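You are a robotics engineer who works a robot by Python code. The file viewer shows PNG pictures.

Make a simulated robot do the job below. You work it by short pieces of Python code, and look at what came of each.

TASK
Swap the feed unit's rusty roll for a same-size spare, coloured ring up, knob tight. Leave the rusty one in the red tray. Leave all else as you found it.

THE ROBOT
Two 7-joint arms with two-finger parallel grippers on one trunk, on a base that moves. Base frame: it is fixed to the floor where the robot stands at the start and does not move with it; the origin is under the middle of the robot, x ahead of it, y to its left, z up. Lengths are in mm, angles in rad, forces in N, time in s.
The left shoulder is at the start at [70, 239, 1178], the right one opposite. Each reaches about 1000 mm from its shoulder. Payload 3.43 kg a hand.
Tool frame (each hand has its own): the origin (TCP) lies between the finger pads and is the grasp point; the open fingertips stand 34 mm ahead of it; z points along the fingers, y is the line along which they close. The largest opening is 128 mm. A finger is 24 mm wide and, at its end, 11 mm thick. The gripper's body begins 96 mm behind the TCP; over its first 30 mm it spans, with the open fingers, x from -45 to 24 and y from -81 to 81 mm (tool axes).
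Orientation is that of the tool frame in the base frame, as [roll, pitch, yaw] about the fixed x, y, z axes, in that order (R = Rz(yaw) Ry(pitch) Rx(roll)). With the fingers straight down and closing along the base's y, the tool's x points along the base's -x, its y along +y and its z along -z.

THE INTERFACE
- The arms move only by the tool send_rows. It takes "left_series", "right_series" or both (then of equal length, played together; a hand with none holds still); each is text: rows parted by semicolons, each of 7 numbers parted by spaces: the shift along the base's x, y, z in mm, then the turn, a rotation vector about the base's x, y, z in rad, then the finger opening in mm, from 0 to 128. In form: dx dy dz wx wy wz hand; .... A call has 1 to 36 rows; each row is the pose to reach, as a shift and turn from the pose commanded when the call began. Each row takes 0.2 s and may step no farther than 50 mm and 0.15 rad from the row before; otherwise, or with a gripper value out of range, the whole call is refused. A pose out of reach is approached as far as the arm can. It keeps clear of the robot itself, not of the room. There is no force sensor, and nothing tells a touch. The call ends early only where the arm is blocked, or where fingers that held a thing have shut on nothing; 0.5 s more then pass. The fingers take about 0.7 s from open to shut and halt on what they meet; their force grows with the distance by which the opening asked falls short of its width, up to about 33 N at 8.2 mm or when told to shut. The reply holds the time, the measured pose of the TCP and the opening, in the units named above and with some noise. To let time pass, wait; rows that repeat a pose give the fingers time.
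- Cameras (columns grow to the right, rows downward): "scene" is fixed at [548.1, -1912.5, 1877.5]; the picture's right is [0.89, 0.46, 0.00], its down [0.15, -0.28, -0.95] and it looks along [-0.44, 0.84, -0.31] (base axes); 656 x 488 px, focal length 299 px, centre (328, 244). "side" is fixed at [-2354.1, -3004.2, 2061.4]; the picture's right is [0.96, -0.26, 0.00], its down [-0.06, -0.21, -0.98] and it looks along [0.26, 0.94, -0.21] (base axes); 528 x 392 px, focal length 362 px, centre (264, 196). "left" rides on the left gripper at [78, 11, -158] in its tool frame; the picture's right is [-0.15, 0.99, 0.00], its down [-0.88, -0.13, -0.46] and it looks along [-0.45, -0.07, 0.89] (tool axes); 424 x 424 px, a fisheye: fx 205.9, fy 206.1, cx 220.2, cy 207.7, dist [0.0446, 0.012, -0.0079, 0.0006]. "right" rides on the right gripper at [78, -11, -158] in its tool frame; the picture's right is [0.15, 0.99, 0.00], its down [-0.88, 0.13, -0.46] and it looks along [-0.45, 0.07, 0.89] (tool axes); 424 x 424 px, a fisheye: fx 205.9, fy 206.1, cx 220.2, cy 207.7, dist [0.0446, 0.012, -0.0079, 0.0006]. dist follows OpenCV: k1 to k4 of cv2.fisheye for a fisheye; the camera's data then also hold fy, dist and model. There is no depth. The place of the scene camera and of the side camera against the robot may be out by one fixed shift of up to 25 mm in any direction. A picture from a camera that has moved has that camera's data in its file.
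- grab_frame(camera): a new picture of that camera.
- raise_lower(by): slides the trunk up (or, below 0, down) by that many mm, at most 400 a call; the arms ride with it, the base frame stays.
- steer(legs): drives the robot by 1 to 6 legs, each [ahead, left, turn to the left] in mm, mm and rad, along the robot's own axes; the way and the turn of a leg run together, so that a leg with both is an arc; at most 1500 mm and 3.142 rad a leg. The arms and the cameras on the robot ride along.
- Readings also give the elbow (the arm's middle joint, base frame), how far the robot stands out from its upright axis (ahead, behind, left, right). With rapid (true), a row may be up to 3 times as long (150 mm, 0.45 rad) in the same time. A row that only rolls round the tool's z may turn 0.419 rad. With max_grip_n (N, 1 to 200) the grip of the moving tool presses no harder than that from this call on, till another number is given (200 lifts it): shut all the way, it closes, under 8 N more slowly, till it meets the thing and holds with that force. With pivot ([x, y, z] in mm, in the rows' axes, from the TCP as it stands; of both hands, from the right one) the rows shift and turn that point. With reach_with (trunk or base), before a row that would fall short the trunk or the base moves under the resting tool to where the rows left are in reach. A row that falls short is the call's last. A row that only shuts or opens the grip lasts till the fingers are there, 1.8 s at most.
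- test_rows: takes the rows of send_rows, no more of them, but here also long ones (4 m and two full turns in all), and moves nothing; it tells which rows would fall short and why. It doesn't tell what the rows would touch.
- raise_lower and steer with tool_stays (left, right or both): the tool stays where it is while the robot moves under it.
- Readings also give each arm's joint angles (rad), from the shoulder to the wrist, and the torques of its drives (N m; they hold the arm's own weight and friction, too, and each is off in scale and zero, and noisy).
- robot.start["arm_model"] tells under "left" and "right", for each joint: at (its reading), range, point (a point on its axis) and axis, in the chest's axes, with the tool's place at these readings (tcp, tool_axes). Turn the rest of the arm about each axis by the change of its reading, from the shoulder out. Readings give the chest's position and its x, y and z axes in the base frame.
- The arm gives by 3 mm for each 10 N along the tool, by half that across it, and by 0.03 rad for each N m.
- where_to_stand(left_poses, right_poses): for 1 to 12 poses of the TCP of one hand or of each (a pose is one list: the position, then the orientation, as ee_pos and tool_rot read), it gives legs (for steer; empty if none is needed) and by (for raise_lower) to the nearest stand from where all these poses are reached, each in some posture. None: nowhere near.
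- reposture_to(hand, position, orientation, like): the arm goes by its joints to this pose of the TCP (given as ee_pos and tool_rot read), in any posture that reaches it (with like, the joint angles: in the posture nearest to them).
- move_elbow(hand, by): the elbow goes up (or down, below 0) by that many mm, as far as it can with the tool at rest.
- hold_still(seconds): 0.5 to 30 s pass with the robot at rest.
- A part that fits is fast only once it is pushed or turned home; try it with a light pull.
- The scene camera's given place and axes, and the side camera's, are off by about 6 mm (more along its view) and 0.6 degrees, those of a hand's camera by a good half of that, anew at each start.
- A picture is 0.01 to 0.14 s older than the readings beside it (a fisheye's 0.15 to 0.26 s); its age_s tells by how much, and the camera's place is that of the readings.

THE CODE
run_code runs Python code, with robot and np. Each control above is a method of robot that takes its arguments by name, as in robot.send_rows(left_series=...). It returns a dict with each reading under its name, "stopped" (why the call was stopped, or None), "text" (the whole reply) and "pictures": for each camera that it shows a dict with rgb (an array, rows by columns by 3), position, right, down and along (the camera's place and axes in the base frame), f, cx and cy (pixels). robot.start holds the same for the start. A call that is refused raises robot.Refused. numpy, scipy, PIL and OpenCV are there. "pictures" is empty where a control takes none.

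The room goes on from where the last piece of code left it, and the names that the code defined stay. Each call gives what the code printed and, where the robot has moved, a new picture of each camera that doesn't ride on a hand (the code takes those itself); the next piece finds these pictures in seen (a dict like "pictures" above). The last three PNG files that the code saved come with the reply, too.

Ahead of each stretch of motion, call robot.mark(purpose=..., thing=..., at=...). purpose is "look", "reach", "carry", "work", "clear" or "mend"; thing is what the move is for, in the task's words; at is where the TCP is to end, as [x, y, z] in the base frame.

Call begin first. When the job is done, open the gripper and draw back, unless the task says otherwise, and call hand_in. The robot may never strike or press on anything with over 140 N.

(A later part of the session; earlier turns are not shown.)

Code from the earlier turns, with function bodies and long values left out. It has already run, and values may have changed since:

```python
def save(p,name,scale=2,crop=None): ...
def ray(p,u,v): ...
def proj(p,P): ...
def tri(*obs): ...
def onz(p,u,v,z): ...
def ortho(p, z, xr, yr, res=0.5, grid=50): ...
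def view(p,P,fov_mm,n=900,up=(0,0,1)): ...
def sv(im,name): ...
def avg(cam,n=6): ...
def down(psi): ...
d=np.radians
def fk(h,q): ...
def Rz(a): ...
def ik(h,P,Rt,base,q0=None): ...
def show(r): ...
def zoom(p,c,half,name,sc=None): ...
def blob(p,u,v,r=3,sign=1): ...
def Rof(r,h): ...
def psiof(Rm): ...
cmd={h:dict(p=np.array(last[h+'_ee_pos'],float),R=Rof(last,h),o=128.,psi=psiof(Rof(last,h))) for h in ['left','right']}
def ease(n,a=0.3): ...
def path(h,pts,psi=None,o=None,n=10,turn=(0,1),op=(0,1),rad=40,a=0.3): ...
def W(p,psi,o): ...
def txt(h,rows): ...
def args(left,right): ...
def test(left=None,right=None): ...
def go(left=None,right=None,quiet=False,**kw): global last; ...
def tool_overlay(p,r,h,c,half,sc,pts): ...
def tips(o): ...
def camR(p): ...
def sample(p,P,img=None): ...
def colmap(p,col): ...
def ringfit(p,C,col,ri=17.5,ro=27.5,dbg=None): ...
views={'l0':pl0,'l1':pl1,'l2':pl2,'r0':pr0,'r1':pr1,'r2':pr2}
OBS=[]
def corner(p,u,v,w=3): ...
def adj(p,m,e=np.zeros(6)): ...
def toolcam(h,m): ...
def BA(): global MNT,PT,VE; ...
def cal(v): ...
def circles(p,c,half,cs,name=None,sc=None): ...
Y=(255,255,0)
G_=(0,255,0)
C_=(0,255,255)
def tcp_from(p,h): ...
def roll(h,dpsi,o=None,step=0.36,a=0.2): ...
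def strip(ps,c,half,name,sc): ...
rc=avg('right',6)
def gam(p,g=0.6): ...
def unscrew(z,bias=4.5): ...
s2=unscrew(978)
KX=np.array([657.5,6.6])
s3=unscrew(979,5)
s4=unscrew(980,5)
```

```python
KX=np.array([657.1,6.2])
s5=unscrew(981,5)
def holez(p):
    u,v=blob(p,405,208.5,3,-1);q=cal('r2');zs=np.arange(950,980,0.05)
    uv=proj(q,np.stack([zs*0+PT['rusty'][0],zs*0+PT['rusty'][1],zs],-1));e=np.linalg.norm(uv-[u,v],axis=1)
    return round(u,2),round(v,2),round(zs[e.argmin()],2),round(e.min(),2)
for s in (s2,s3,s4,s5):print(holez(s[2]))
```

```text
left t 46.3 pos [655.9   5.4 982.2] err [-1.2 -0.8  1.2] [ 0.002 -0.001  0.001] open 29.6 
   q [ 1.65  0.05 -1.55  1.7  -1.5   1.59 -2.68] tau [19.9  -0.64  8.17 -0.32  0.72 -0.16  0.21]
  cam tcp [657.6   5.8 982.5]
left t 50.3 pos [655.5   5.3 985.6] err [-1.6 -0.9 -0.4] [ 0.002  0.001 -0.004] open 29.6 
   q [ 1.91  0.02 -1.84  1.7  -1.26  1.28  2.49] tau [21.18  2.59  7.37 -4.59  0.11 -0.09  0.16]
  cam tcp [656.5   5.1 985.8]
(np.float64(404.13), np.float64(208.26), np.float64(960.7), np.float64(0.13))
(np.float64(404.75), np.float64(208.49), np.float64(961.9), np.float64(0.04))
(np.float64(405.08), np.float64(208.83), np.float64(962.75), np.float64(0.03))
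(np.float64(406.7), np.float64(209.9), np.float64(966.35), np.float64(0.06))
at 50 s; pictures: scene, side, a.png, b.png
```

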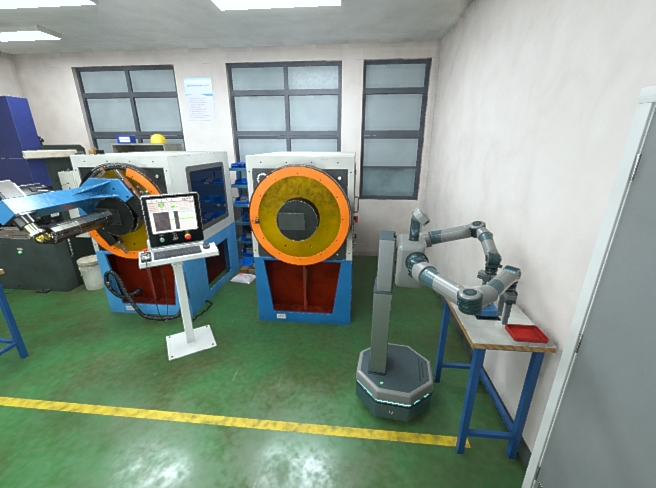

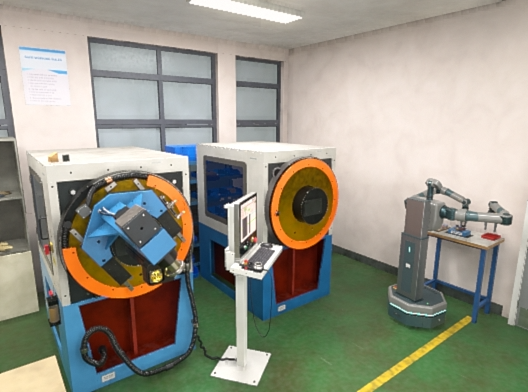

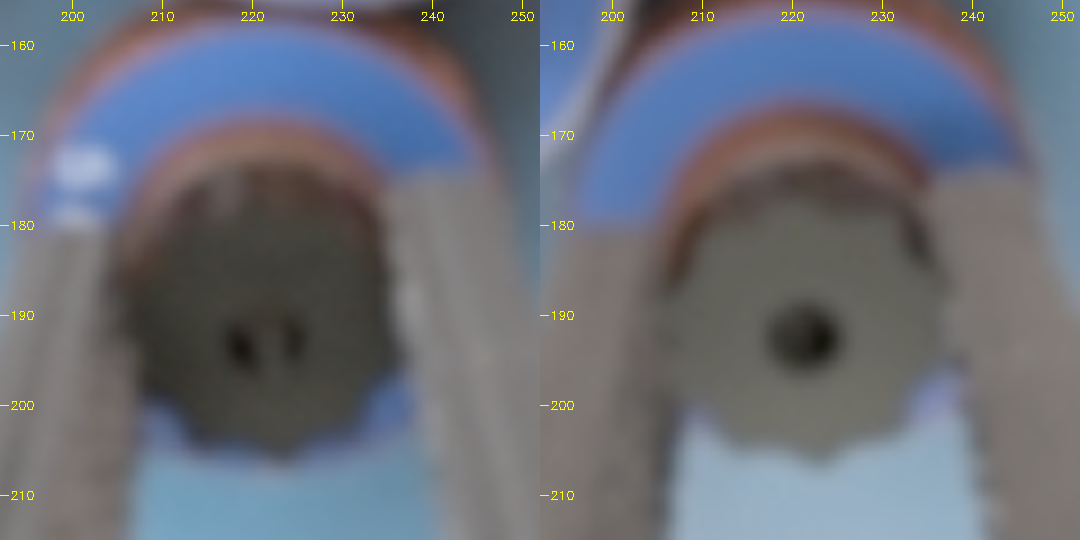

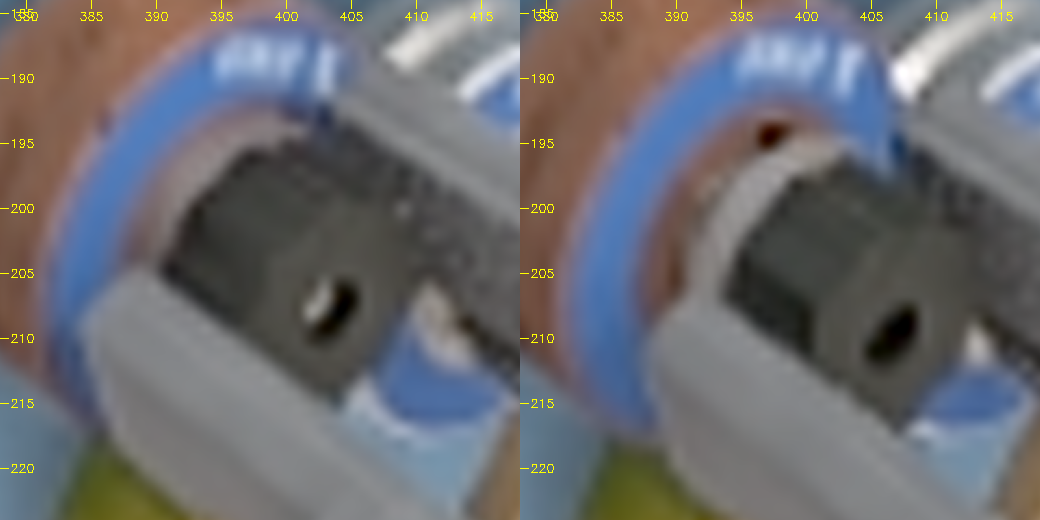

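```python
robot.mark(purpose='carry',thing='knob (lift off and hold aside)',at=[440,390,1060])
go(path('left',[[*KX,1012]],n=4))
pl7=avg('left',4);pr7=avg('right',6)
strip([gam(s5[1]),gam(pl7)],(222,185),36,'a.png',7);zoom(pr7,(398,208),28,'b.png');
```

```text
left t 51.6 pos [ 655.5    4.8 1012.8] err [-1.6 -1.4  0.8] [ 0.001  0.001 -0.006] open 29.6 
   q [ 1.94  0.02 -1.81  1.69 -1.22  1.31  2.47] tau [21.15  3.19  7.35 -5.5  -0.16  0.11  0.23]
b.png u=370+X/16 v=180+Y/16
at 52 s; pictures: scene, side, a.png, b.png
```

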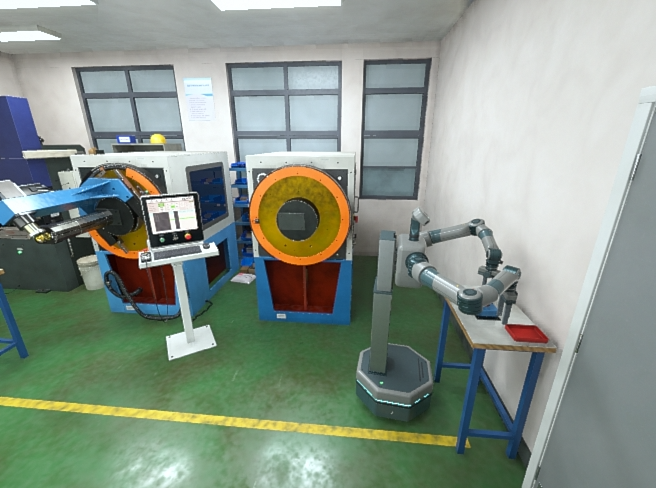

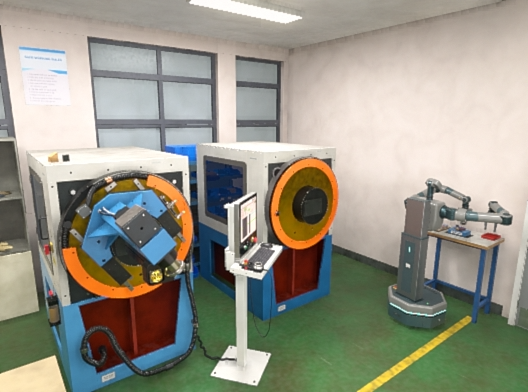

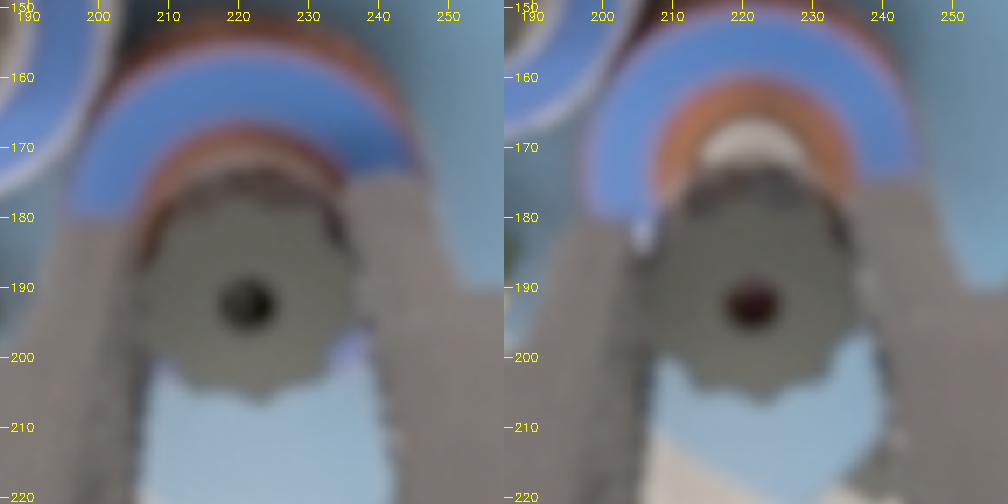

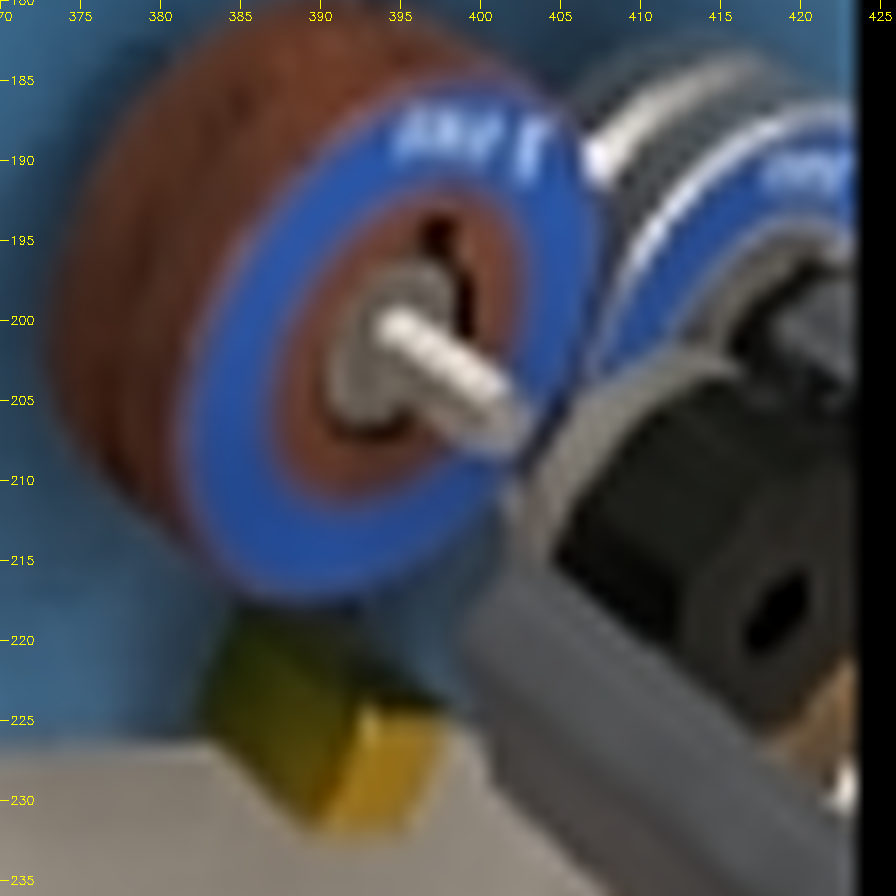

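```python
PSI_K=cmd['left']['psi'];PSI_R=d(-68.2)
Lr=path('left',[[440,390,1060]],n=14);Lr+=[Lr[-1]]*3
Rr=[dict(cmd['right'])]*3+path('right',[[656.5,5.5,1005]],PSI_R,76,n=14,a=0.25)
test(Lr,Rr)
robot.mark(purpose='reach',thing='rusty roll',at=[657,6,957])
go(Lr,Rr)
pr8=avg('right');views['r8']=pr8;print(tcp_from(pr8,'right')[0])
for n in ['rusty','clean']:
    q=adj(pr8,MNT['r']);C,rr,k,e=ringfit(q,PT[n],'blue');print(n,C.round(1),rr,k,e);OBS.append(('r8',n,proj(q,C),0.3))
BA()
save(pr8,'r.png',2.4);sv(ortho(cal('r8'),PT['rusty'][2],(595,715),(-45,100),0.15,10),'a.png')
```

```text
every row is in reach
left t 56.3 pos [ 437.9  389.6 1058.9] err [-2.1 -0.4 -1.1] [-0.002  0.001 -0.004] open 29.6 
   q [ 2.19  1.15 -1.88  2.39 -1.22  1.57  2.1 ] tau [11.78 -6.54  6.29 -4.85 -0.26  0.03  0.19]
right t 56.3 pos [ 656.4    6.7 1003.7] err [-0.1  1.2 -1.3] [-0.006 -0.002  0.003] open 76.9 
   q [ 1.66  0.57 -1.5   2.06 -1.45  1.64 -0.2 ] tau [22.08  0.51  9.69  0.71  0.13  0.32 -0.14]
[ 656.90474564    6.97873659 1004.78639329]
rusty [657.7   7.  938.8] [17.32 27.41] 177 0.09
clean [635.9  61.8 938.8] [17.66 27.24] 179 0.06
rms 0.56 nu [-0.45  0.92 -0.33]
l [ 0.1388  1.0015 -0.4728 -0.0071 -0.0057  0.0022] [0.6584 0.8168 1.2389 0.0033 0.0027 0.0023]
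r [-1.2450e+00  7.4050e-01  3.8965e+00 -2.6000e-03 -4.8000e-03  3.5000e-03] [0.6002 0.7579 1.3138 0.0029 0.0024 0.002 ]
blue [671.  263.8 893.6] [0.8 0.7 1.4]
clean [635.8  61.3 938.8] [0.4 0.4 1.2]
green [512.3 202.3 893.6] [0.7 0.7 1.4]
plateRF [756.6 -51.9 865.3] [1.3 1.4 2.7]
plateRN [ 627.3 -103.6  863.2] [0.8 1.  2.3]
red [591.6 232.9 893.6] [0.7 0.7 1.4]
rusty [657.6   6.7 938.8] [0.4 0.4 1.2]
tabL [358.4 295.3 857.1] [1.1 1.1 1.9]
tabR [ 620.  -354.9  857. ] [1.1 1.2 1.9]
at 56 s; pictures: scene, side, r.png, a.png
```

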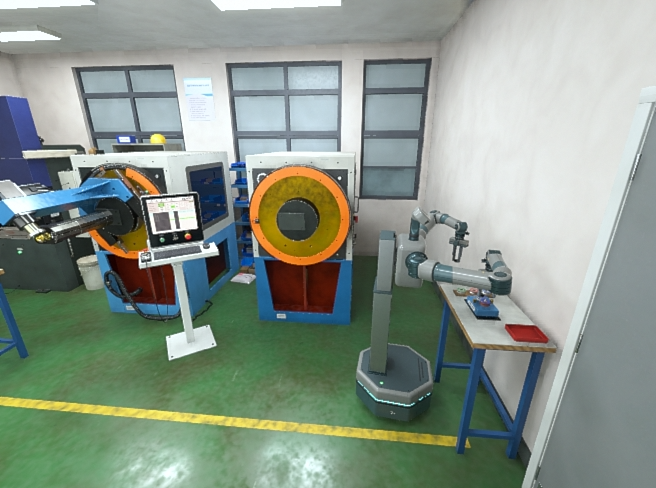

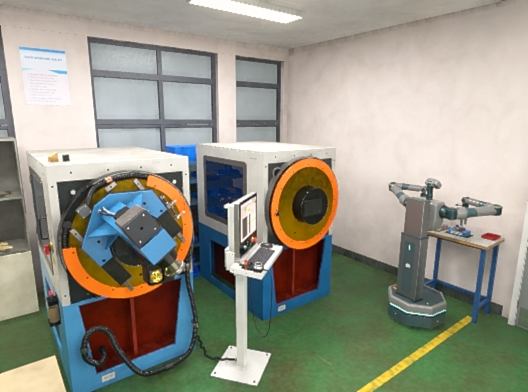

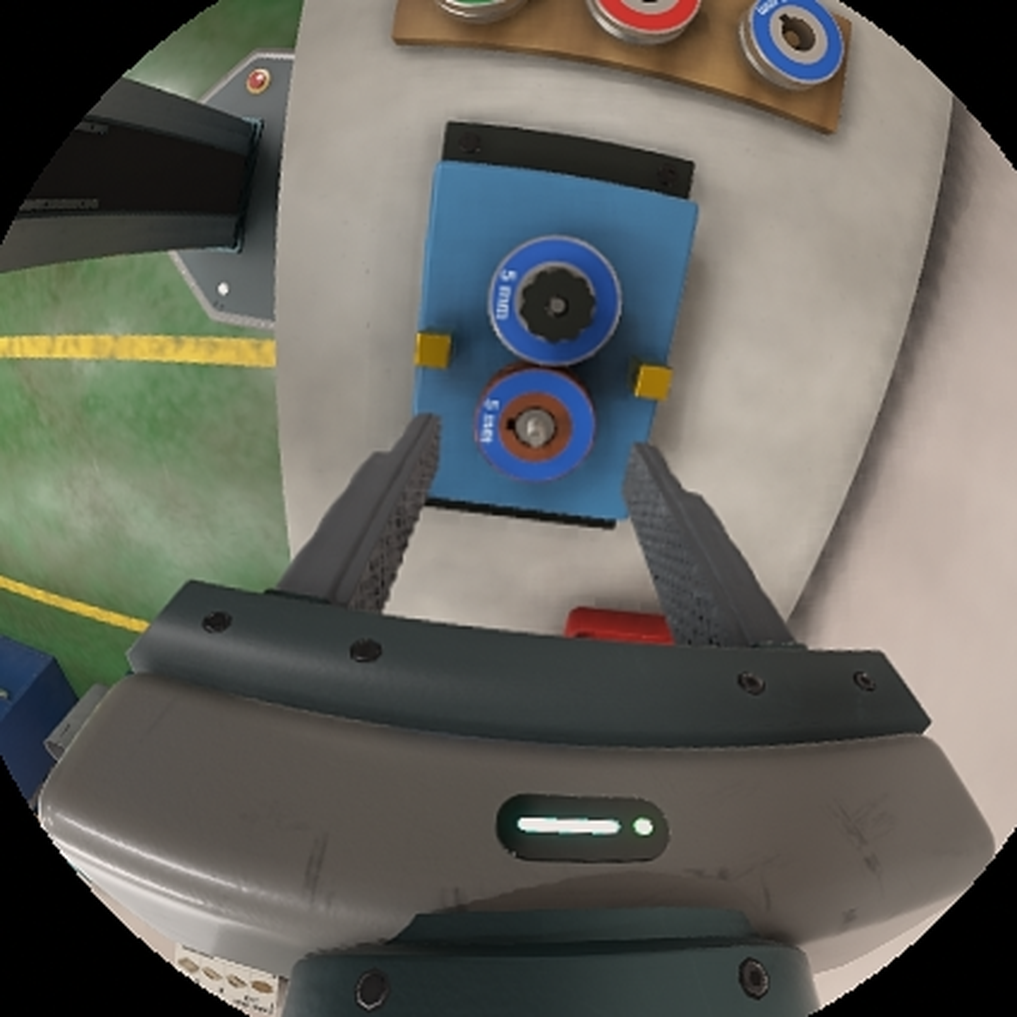

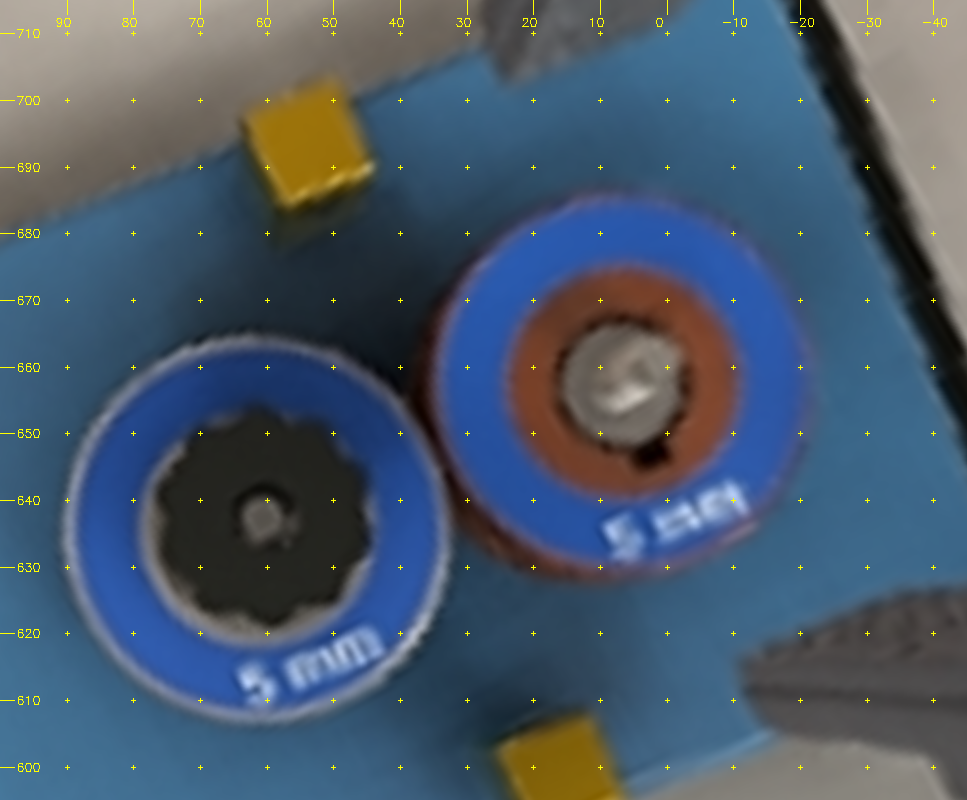

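```python
cmd['right']['p']=cmd['right']['p']+np.array([0.1,0.8,-0.4])
RX=np.array([657.5,6.6])
go(path('right',[[*RX,985],[*RX,956]],o=70,n=5,rad=10)+[W([*RX,956],PSI_R,70),W([*RX,956],PSI_R,0)])
pr9=avg('right');views['r9']=pr9;print(tcp_from(pr9,'right')[0])
for n in ['rusty','clean']:
    q=adj(pr9,MNT['r']);C,rr,k,e=ringfit(q,PT[n],'blue');print(n,C.round(1),rr,k,e)
    if n=='clean':OBS.append(('r9',n,proj(q,C),0.3))
zoom(pr9,(222,170),64,'a.png');
```

```text
Traceback (most recent call last):
  File "code23", line 4, in <module>
    go(path('right',[[*RX,985],[*RX,956]],o=70,n=5,rad=10)+[W([*RX,956],PSI_R,70),W([*RX,956],PSI_R,0)])
    ~~^^^^^^^^^^^^^^^^^^^^^^^^^^^^^^^^^^^^^^^^^^^^^^^^^^^^^^^^^^^^^^^^^^^^^^^^^^^^^^^^^^^^^^^^^^^^^^^^^^
  File "code8", line 37, in go
    r=robot.send_rows(**args(left,right),**kw);last=r
Refused: row 1 steps farther than a row can; nothing moved
at 56 s; pictures: scene, side
```

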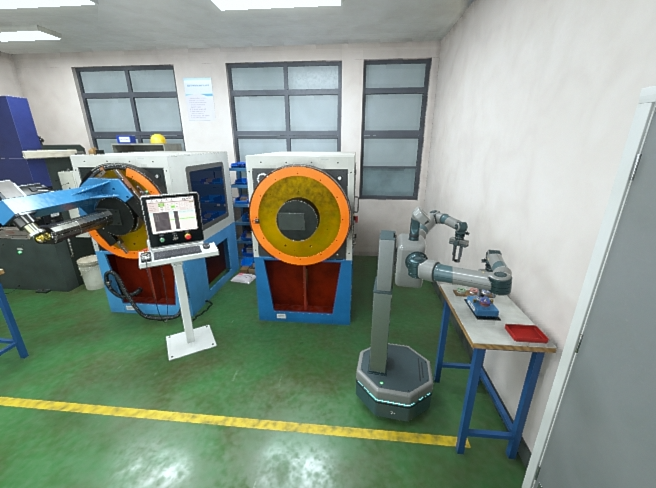

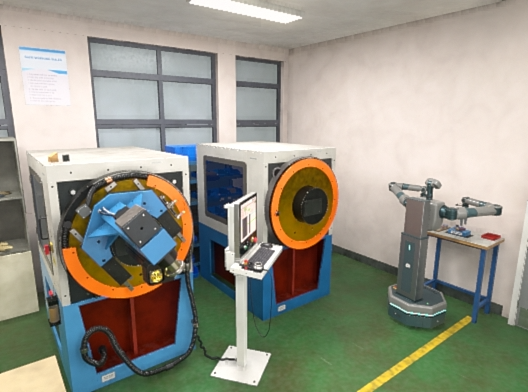

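```python
go(right=path('right',[[*RX,985],[*RX,956]],o=70,n=5,rad=10)+[W([*RX,956],PSI_R,70),W([*RX,956],PSI_R,0)])
pr9=avg('right');views['r9']=pr9;print(tcp_from(pr9,'right')[0])
for n in ['rusty','clean']:
    q=adj(pr9,MNT['r']);C,rr,k,e=ringfit(q,PT[n],'blue');print(n,C.round(1),rr,k,e)
    if n=='clean':OBS.append(('r9',n,proj(q,C),0.3))
zoom(pr9,(222,170),64,'a.png');
```

```text
right t 58.7 pos [656.6   7.  956.6] err [-0.9  0.4  0.6] [-0.007  0.004  0.002] open 55.6 
   q [ 1.58  0.57 -1.54  2.07 -1.54  1.6  -0.2 ] tau [22.99  0.43 10.52  0.51  0.07  0.67 -0.23]
[657.96894654   6.39468872 955.57576181]
rusty [657.7   6.9 938.8] [17.3 27.4] 158 0.09
clean [636.1  61.5 938.8] [17.63 27.23] 180 0.09
a.png u=158+X/7 v=106+Y/7
at 59 s; pictures: scene, side, a.png
```

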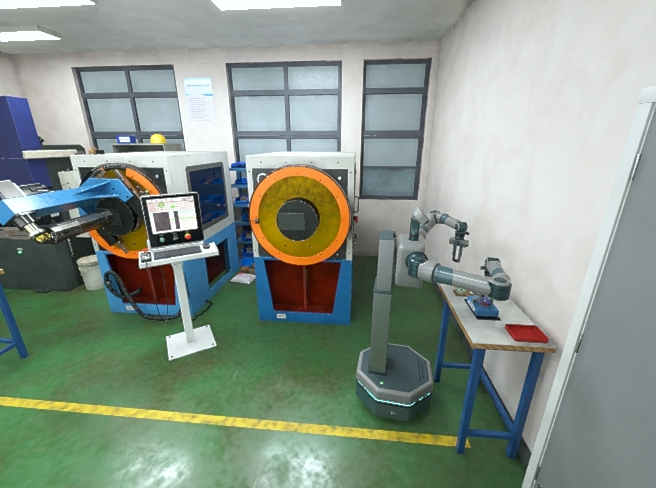

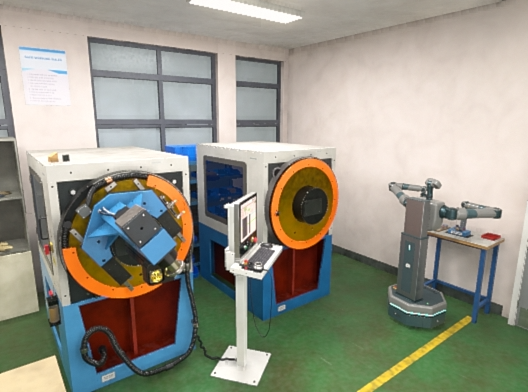

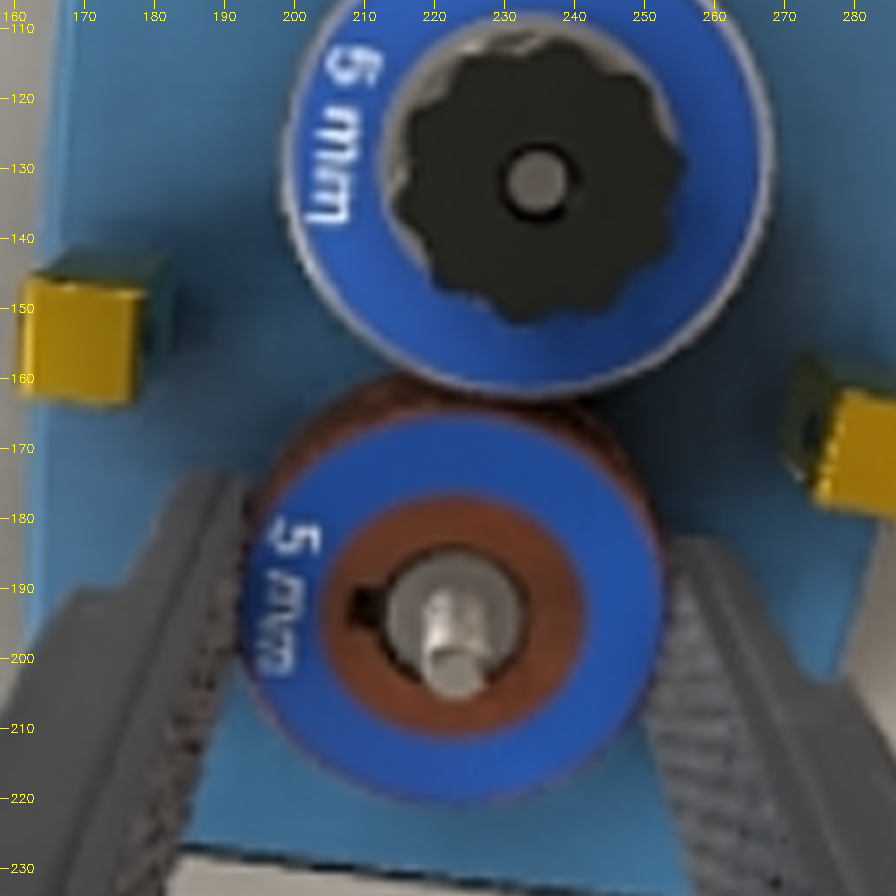

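```python
robot.mark(purpose='carry',thing='rusty roll to the red tray',at=[868,-155,900])
go(right=path('right',[[*RX,1016],[705,-38,1016]],n=10,rad=14))
pr10=avg('right');views['r10']=pr10;print(tcp_from(pr10,'right')[0])
save(pr10,'r.png',2.4);q=adj(pr10,MNT['r'])
C,rr,k,e=ringfit(q,PT['clean'],'blue');print(C.round(1),rr,k,e);OBS.append(('r10','clean',proj(q,C),0.3))
zoom(pr10,proj(q,[*RX,930]),36,'a.png');
sv(np.hstack([ortho(cal(v),882,(730,1010),(-270,-40),0.5) for v in ('r1','r2','l1')]),'b.png')
```

```text
right t 61.1 pos [ 705.5  -38.4 1015.6] err [ 0.5 -0.4 -0.4] [-0.004 -0.003  0.003] open 55.6 
   q [ 1.67  0.68 -1.49  1.98 -1.44  1.67 -0.38] tau [23.4  -0.6  11.39  0.05  0.16  0.5  -0.21]
[ 704.91743419  -38.73812953 1016.56923768]
[635.7  60.6 938.8] [17.67 27.22] 178 0.08
a.png u=169+X/12 v=83+Y/12
at 61 s; pictures: scene, side, r.png, a.png, b.png
```

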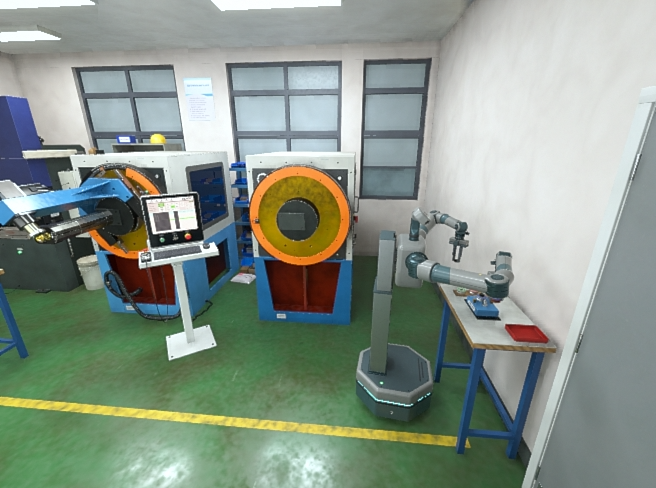

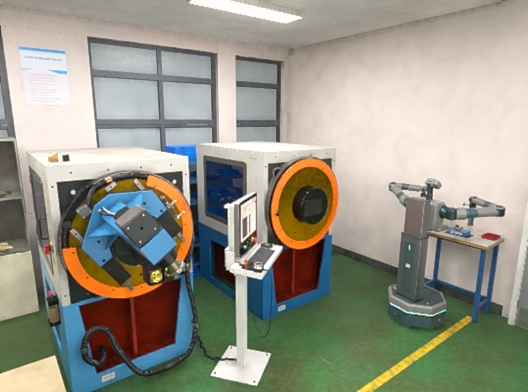

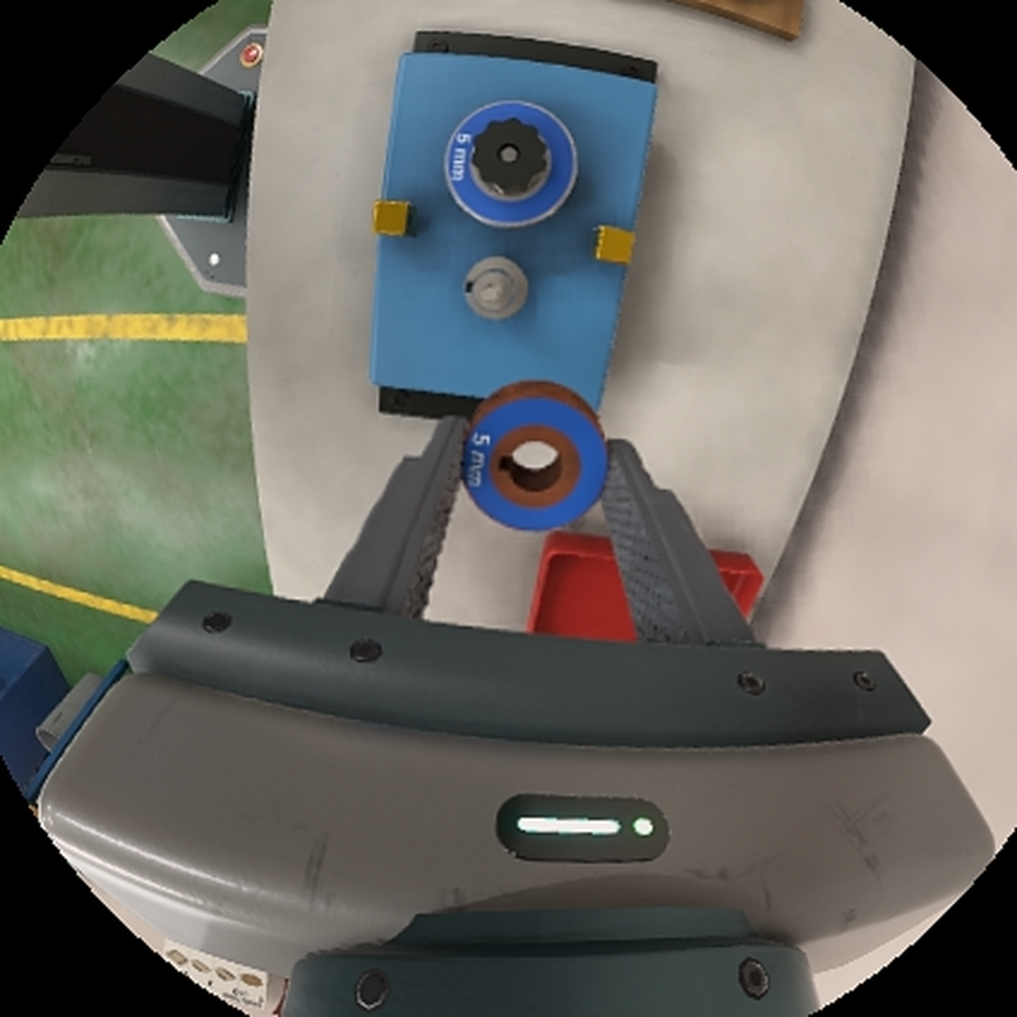

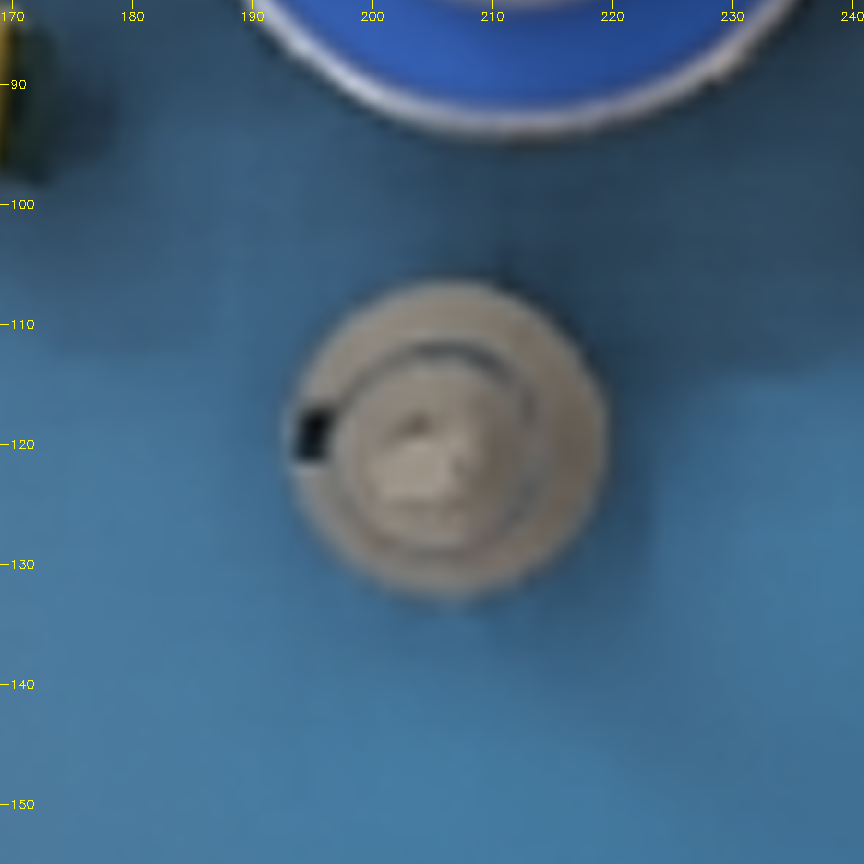

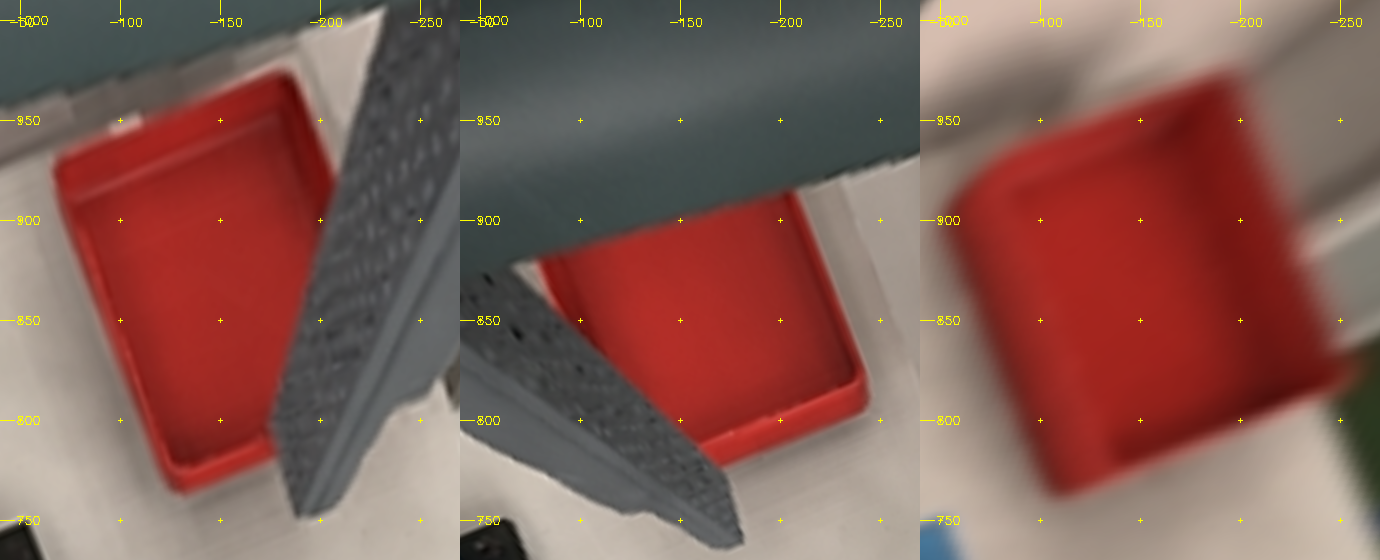

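```python
TX=np.array([856.,-161.])
tc=toolcam('r',MNT['r']);tc['rgb']=pr10['rgb']
circles(tc,(222,190),36,[([0,0,17.2],27.4,Y),([0,0,17.2],10,Y),([0,0,37.2],10,G_),([0,0,39.2],10,C_),([0,0,37.2],28.5,G_)],'b.png')
rows=path('right',[[*TX,975],[*TX,905]],n=12,rad=45)+[W([*TX,900],PSI_R,0),W([*TX,897],PSI_R,0)]
test(right=rows)
go(right=rows)
pr11=avg('right');print(tcp_from(pr11,'right')[0]);save(pr11,'r.png',2.4)
```

```text
None u=186+X/12 v=154+Y/12
every row is in reach
right t 64.0 pos [ 856.1 -163.   904.7] err [ 0.1 -2.   7.7] [-0.008 -0.001  0.002] open 55.6 
   q [ 1.5   0.82 -1.56  1.56 -1.63  1.54 -0.94] tau [18.23 -0.53  7.4   1.35  0.31 -0.21 -0.19]
[ 855.84702877 -160.69744965  905.92418668]
at 64 s; pictures: scene, side, b.png, r.png
```

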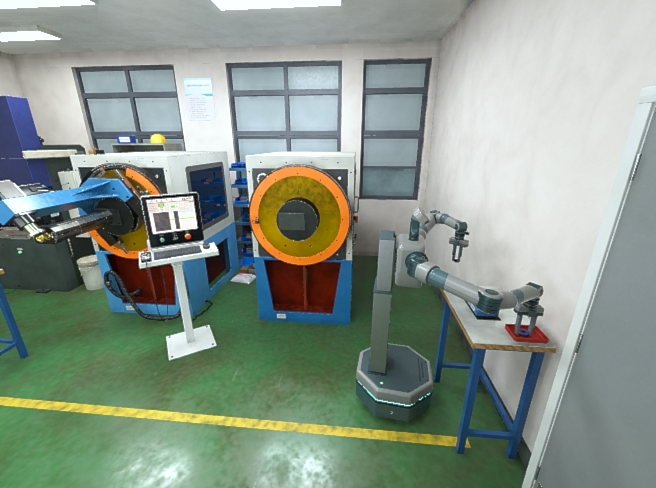

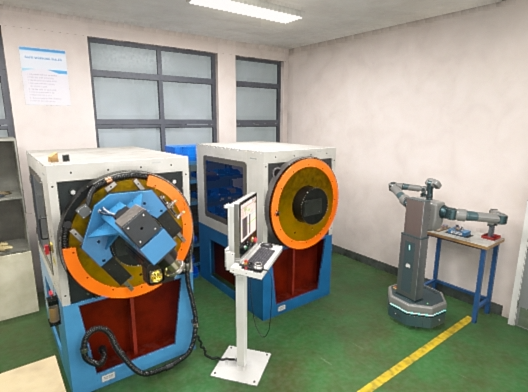

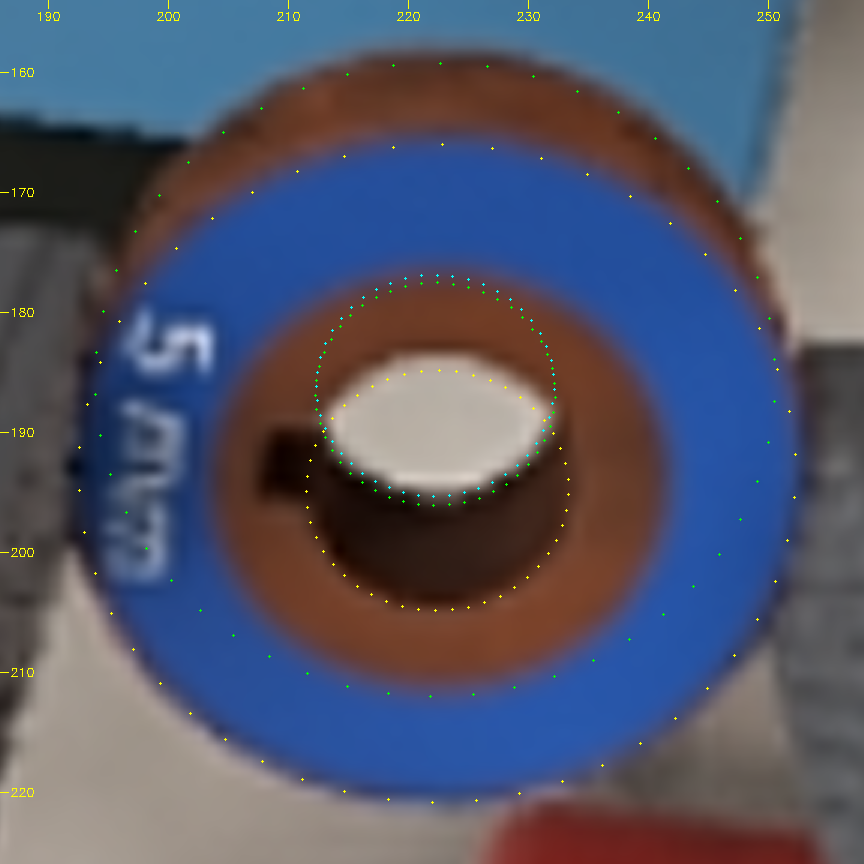

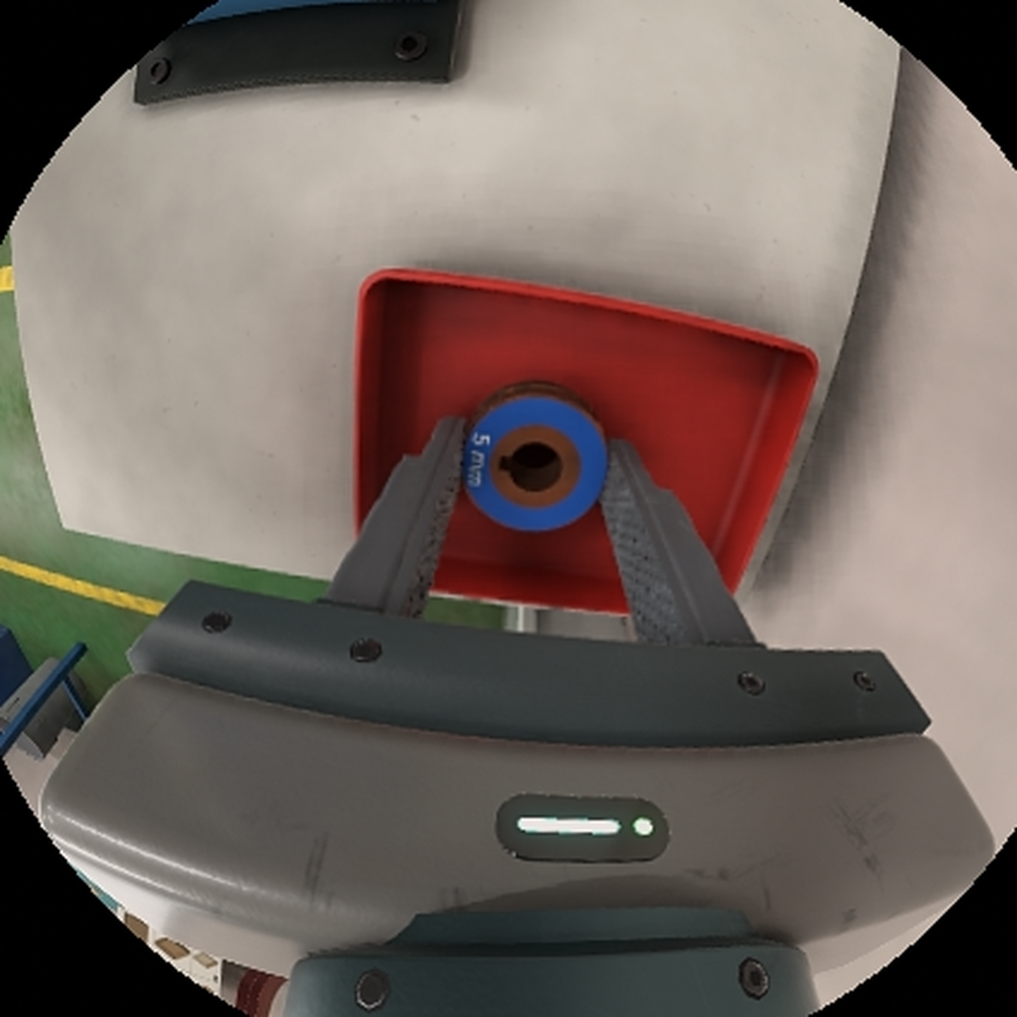

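```python
def keyang(p,C,guess,r0=11,r1=13):
    th=guess+d(np.arange(-40,40.01,0.25));rr=np.linspace(r0,r1,7)
    P=np.array(C)+rr[None,:,None]*np.stack([np.cos(th),np.sin(th),0*th],-1)[:,None,:]
    g=sample(p,P).mean((1,2));bg=np.interp(np.arange(len(th)),[20,len(th)-21],[g[:40].mean(),g[-40:].mean()]);x=1-g/bg
    w=x>0.5*x.max();return np.degrees(th[w].mean()).round(2),(w.sum()*0.25)
print('rusty key',keyang(cal('r8'),PT['rusty'],d(201)))
q=adj(pr9,MNT['r']);C=ringfit(q,PT['rusty'],'blue')[0];print(keyang(q,C,d(201)))
q=cal('r8');C=ringfit(q,PT['blue'],'blue')[0];kb=keyang(q,C,d(175));print('spare',C,kb)
PSI_S=d(kb[0]-270)
assert abs(kb[0]-175)<8
robot.mark(purpose='clear',thing='rusty roll',at=[856,-161,975])
go(right=[W([*TX,904.5],PSI_R,0),W([*TX,904.5],PSI_R,72)])
robot.mark(purpose='reach',thing='same-size spare roll (blue ring)',at=[671,264,911])
SX=PT['blue'][:2].copy()
rows=path('right',[[*TX,1005],[715,165,1005],[*SX,958]],PSI_S,74,n=18,turn=(0.2,0.95),rad=55,a=0.25)
test(right=rows);go(right=rows)
pr12=avg('right');views['r12']=pr12;print(tcp_from(pr12,'right')[0]);save(pr12,'r.png',2.4)
q=adj(pr12,MNT['r'])
for n in ['blue','red','green']:
    C,rr,k,e=ringfit(q,PT[n],n);print(n,C.round(1),rr,k,e);OBS.append(('r12',n,proj(q,C),0.3))
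    if n=='blue':print(keyang(q,C,d(175)))
BA()
sv(ortho(cal('r12'),PT['blue'][2],(475,710),(165,305),0.22,0),'a.png')
```

```text
rusty key (np.float64(201.75), np.float64(27.25))
(np.float64(201.38), np.float64(28.0))
spare [670.74308091 265.48866782 893.59152536] (np.float64(167.5), np.float64(26.25))
right t 64.9 pos [ 856.  -162.8  904.9] err [ 0.  -1.8  0.4] [-0.009  0.     0.002] open 71.8 
   q [ 1.5   0.82 -1.55  1.57 -1.62  1.54 -0.94] tau [23.86  1.07 10.58  1.16  0.14  0.13 -0.1 ]
every row is in reach
right t 68.8 pos [670.6 264.3 957.9] err [-0.4  0.5 -0.1] [-0.007  0.003 -0.002] open 74.7 
   q [ 1.6  -0.03 -1.57  1.37 -1.54  1.58  0.31] tau [26.6   0.53 10.13  0.9   0.18  0.42 -0.06]
[670.14028555 263.70280888 958.76143158]
blue [667.5 264.4 893.6] [17.71 27.88] 180 0.09
(np.float64(165.0), np.float64(25.75))
red [587.5 232.8 893.6] [18.14 27.85] 64 0.14
green [506.7 201.6 893.6] [17.88 27.71] 143 0.19
rms 0.59 nu [-0.45  0.96 -0.19]
l [-1.0810e-01  1.6505e+00 -8.1020e-01 -4.0000e-03 -4.4000e-03  2.0000e-04] [0.6449 0.7789 1.2389 0.0031 0.0026 0.0021]
r [-1.9297e+00  8.4030e-01  4.1851e+00 -1.6000e-03 -1.2000e-03  3.2000e-03] [0.4984 0.7337 1.2166 0.0028 0.0019 0.0018]
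blue [669.8 264.3 894.6] [0.6 0.6 1.3]
clean [635.5  61.3 939. ] [0.4 0.4 1.2]
green [511.3 202.3 894.6] [0.6 0.6 1.3]
plateRF [756.3 -51.1 864.9] [1.2 1.3 2.7]
plateRN [ 626.9 -103.1  863.1] [0.8 1.  2.2]
red [590.6 233.1 894.6] [0.6 0.6 1.3]
rusty [657.4   6.9 939. ] [0.3 0.3 1.2]
tabL [357.3 295.  858.2] [1.1 1.  1.8]
tabR [ 620.1 -354.1  858.1] [1.  1.1 1.9]
at 69 s; pictures: scene, side, r.png, a.png
```

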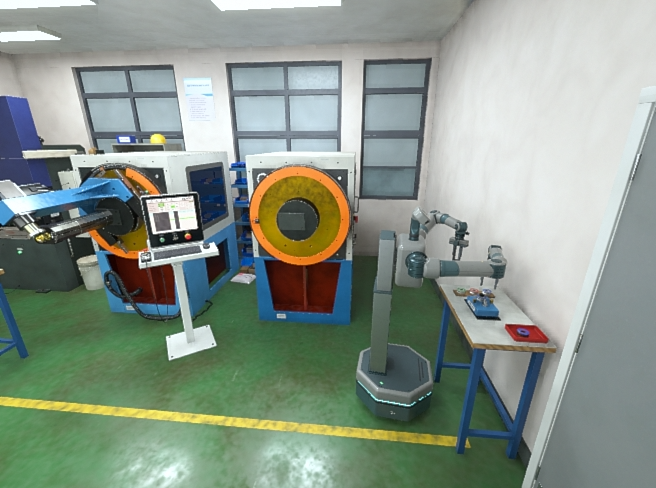

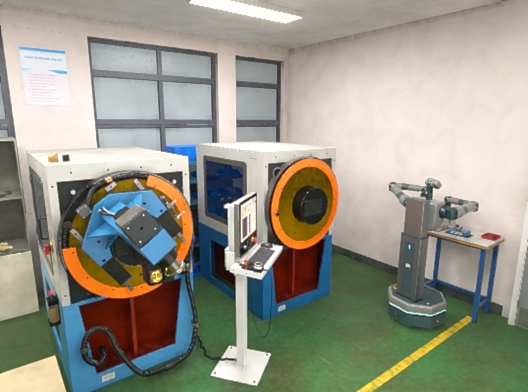

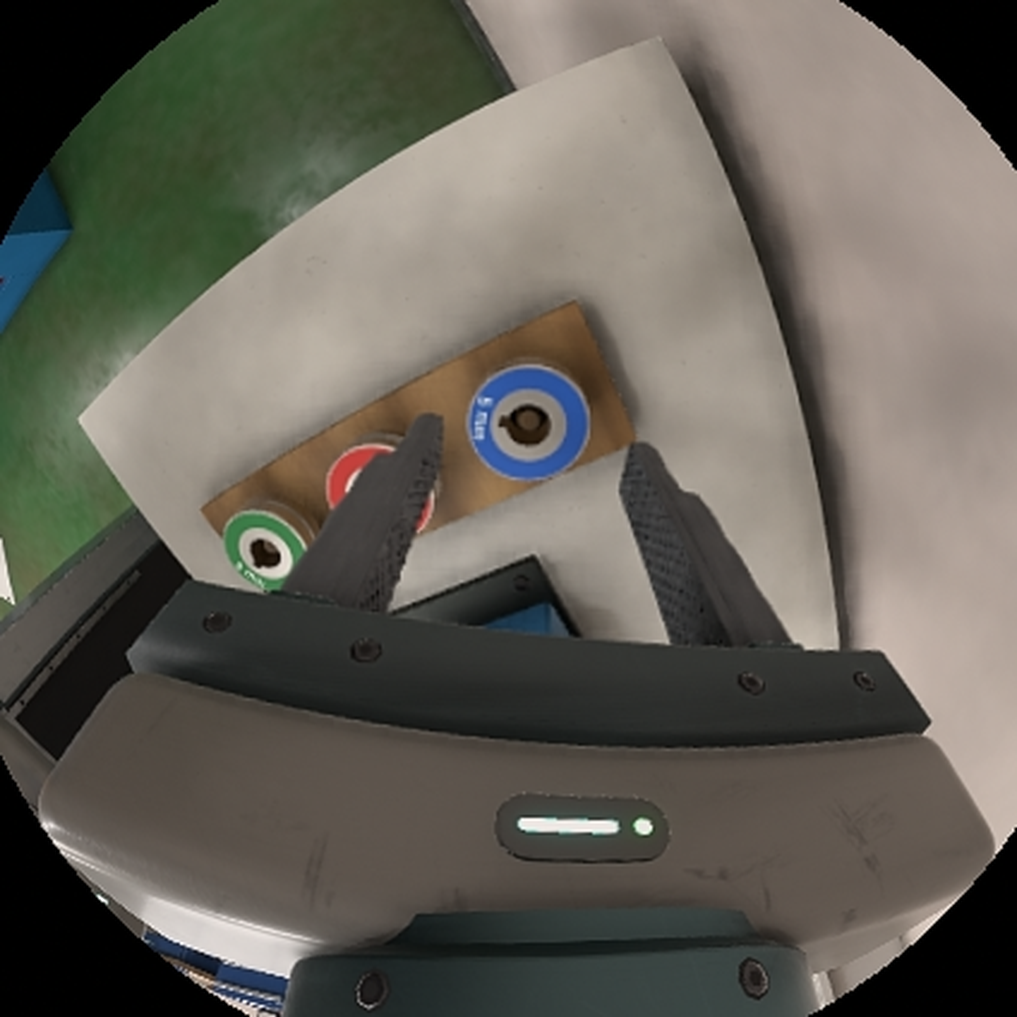

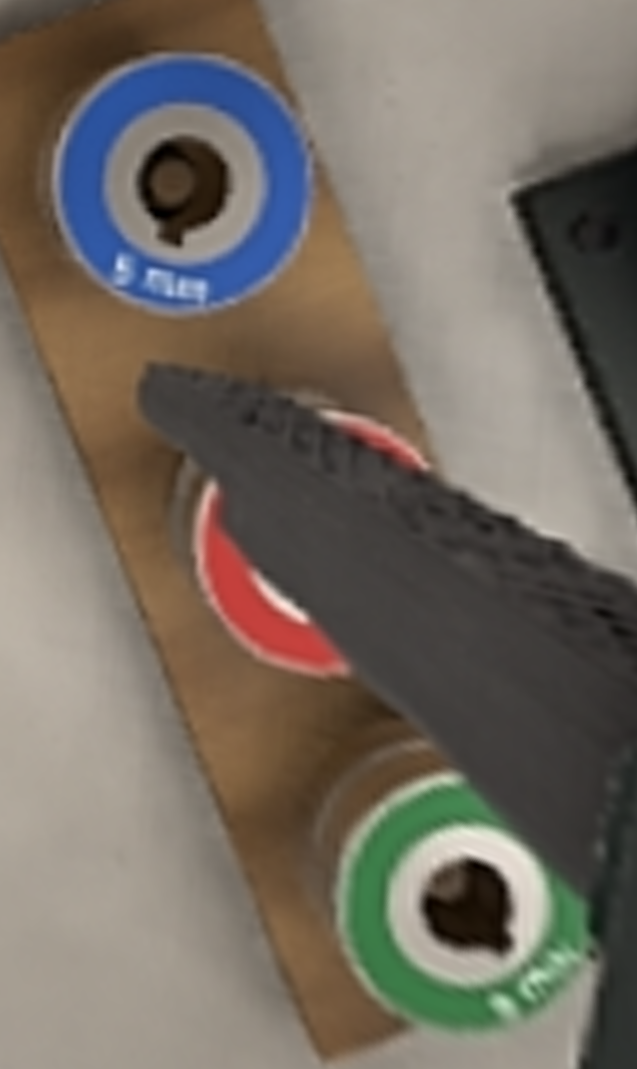

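```python
def inhand(p,z0,col='blue',x0=(0,0),rm=22.42):
    tc=toolcam('r',MNT['r']);tc['rgb']=p['rgb'];C=np.array([*x0,z0],float)
    for _ in range(2):
        C,rr,k,e=ringfit(tc,C,col);o=tc['position'];C=o+(C-o)*rm/rr.mean()
    return C.round(2),rr,k,e,keyang(tc,C,d(-90))
print('rusty hover',inhand(pr8,66));print('rusty seated',inhand(pr9,17));print('rusty lifted',inhand(pr10,17))
h=inhand(pr12,63);print('spare',h)
Rt=tcp_from(pr12,'right')[1];tgt=cmd['right']['p']+Rt@(h[0]-np.array([0,0,17.5]));print(tgt)
PSI_S=d(165.0-270+0.3)
assert abs(tgt[2]-913)<4
go(right=path('right',[[*tgt[:2],938],tgt],PSI_S,69,n=5,rad=10,turn=(0,.5)))
pr13=avg('right');print('spare',inhand(pr13,17));zoom(pr13,(222,190),45,'a.png');
```

```text
rusty hover (array([-0.44,  0.97, 67.09]), array([17.37, 27.48]), 177, 0.08, (np.float64(-89.38), np.float64(27.0)))
rusty seated (array([ 0.31,  0.15, 17.81]), array([17.34, 27.5 ]), 159, 0.06, (np.float64(-89.38), np.float64(28.0)))
rusty lifted (array([ 0.41,  0.11, 17.46]), array([17.27, 27.54]), 173, 0.05, (np.float64(-88.88), np.float64(28.0)))
spare (array([ 1.67, -2.61, 62.13]), array([17.42, 27.42]), 180, 0.08, (np.float64(-87.88), np.float64(25.5)))
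[668.69068944 265.72006729 913.36587338]
right t 70.3 pos [667.1 265.6 912. ] err [-1.6 -0.1 -1.4] [-0.009  0.004 -0.002] open 68.9 
   q [ 1.54 -0.04 -1.61  1.37 -1.59  1.54  0.35] tau [ 2.549e+01  5.000e-02  1.017e+01  1.200e+00  1.000e-02  3.600e-01
 -6.000e-02]
spare (array([-0.93,  1.19, 18.  ]), array([17.45, 27.39]), 180, 0.05, (np.float64(-91.0), np.float64(26.75)))
a.png u=177+X/10 v=145+Y/10
at 70 s; pictures: scene, side, a.png
```

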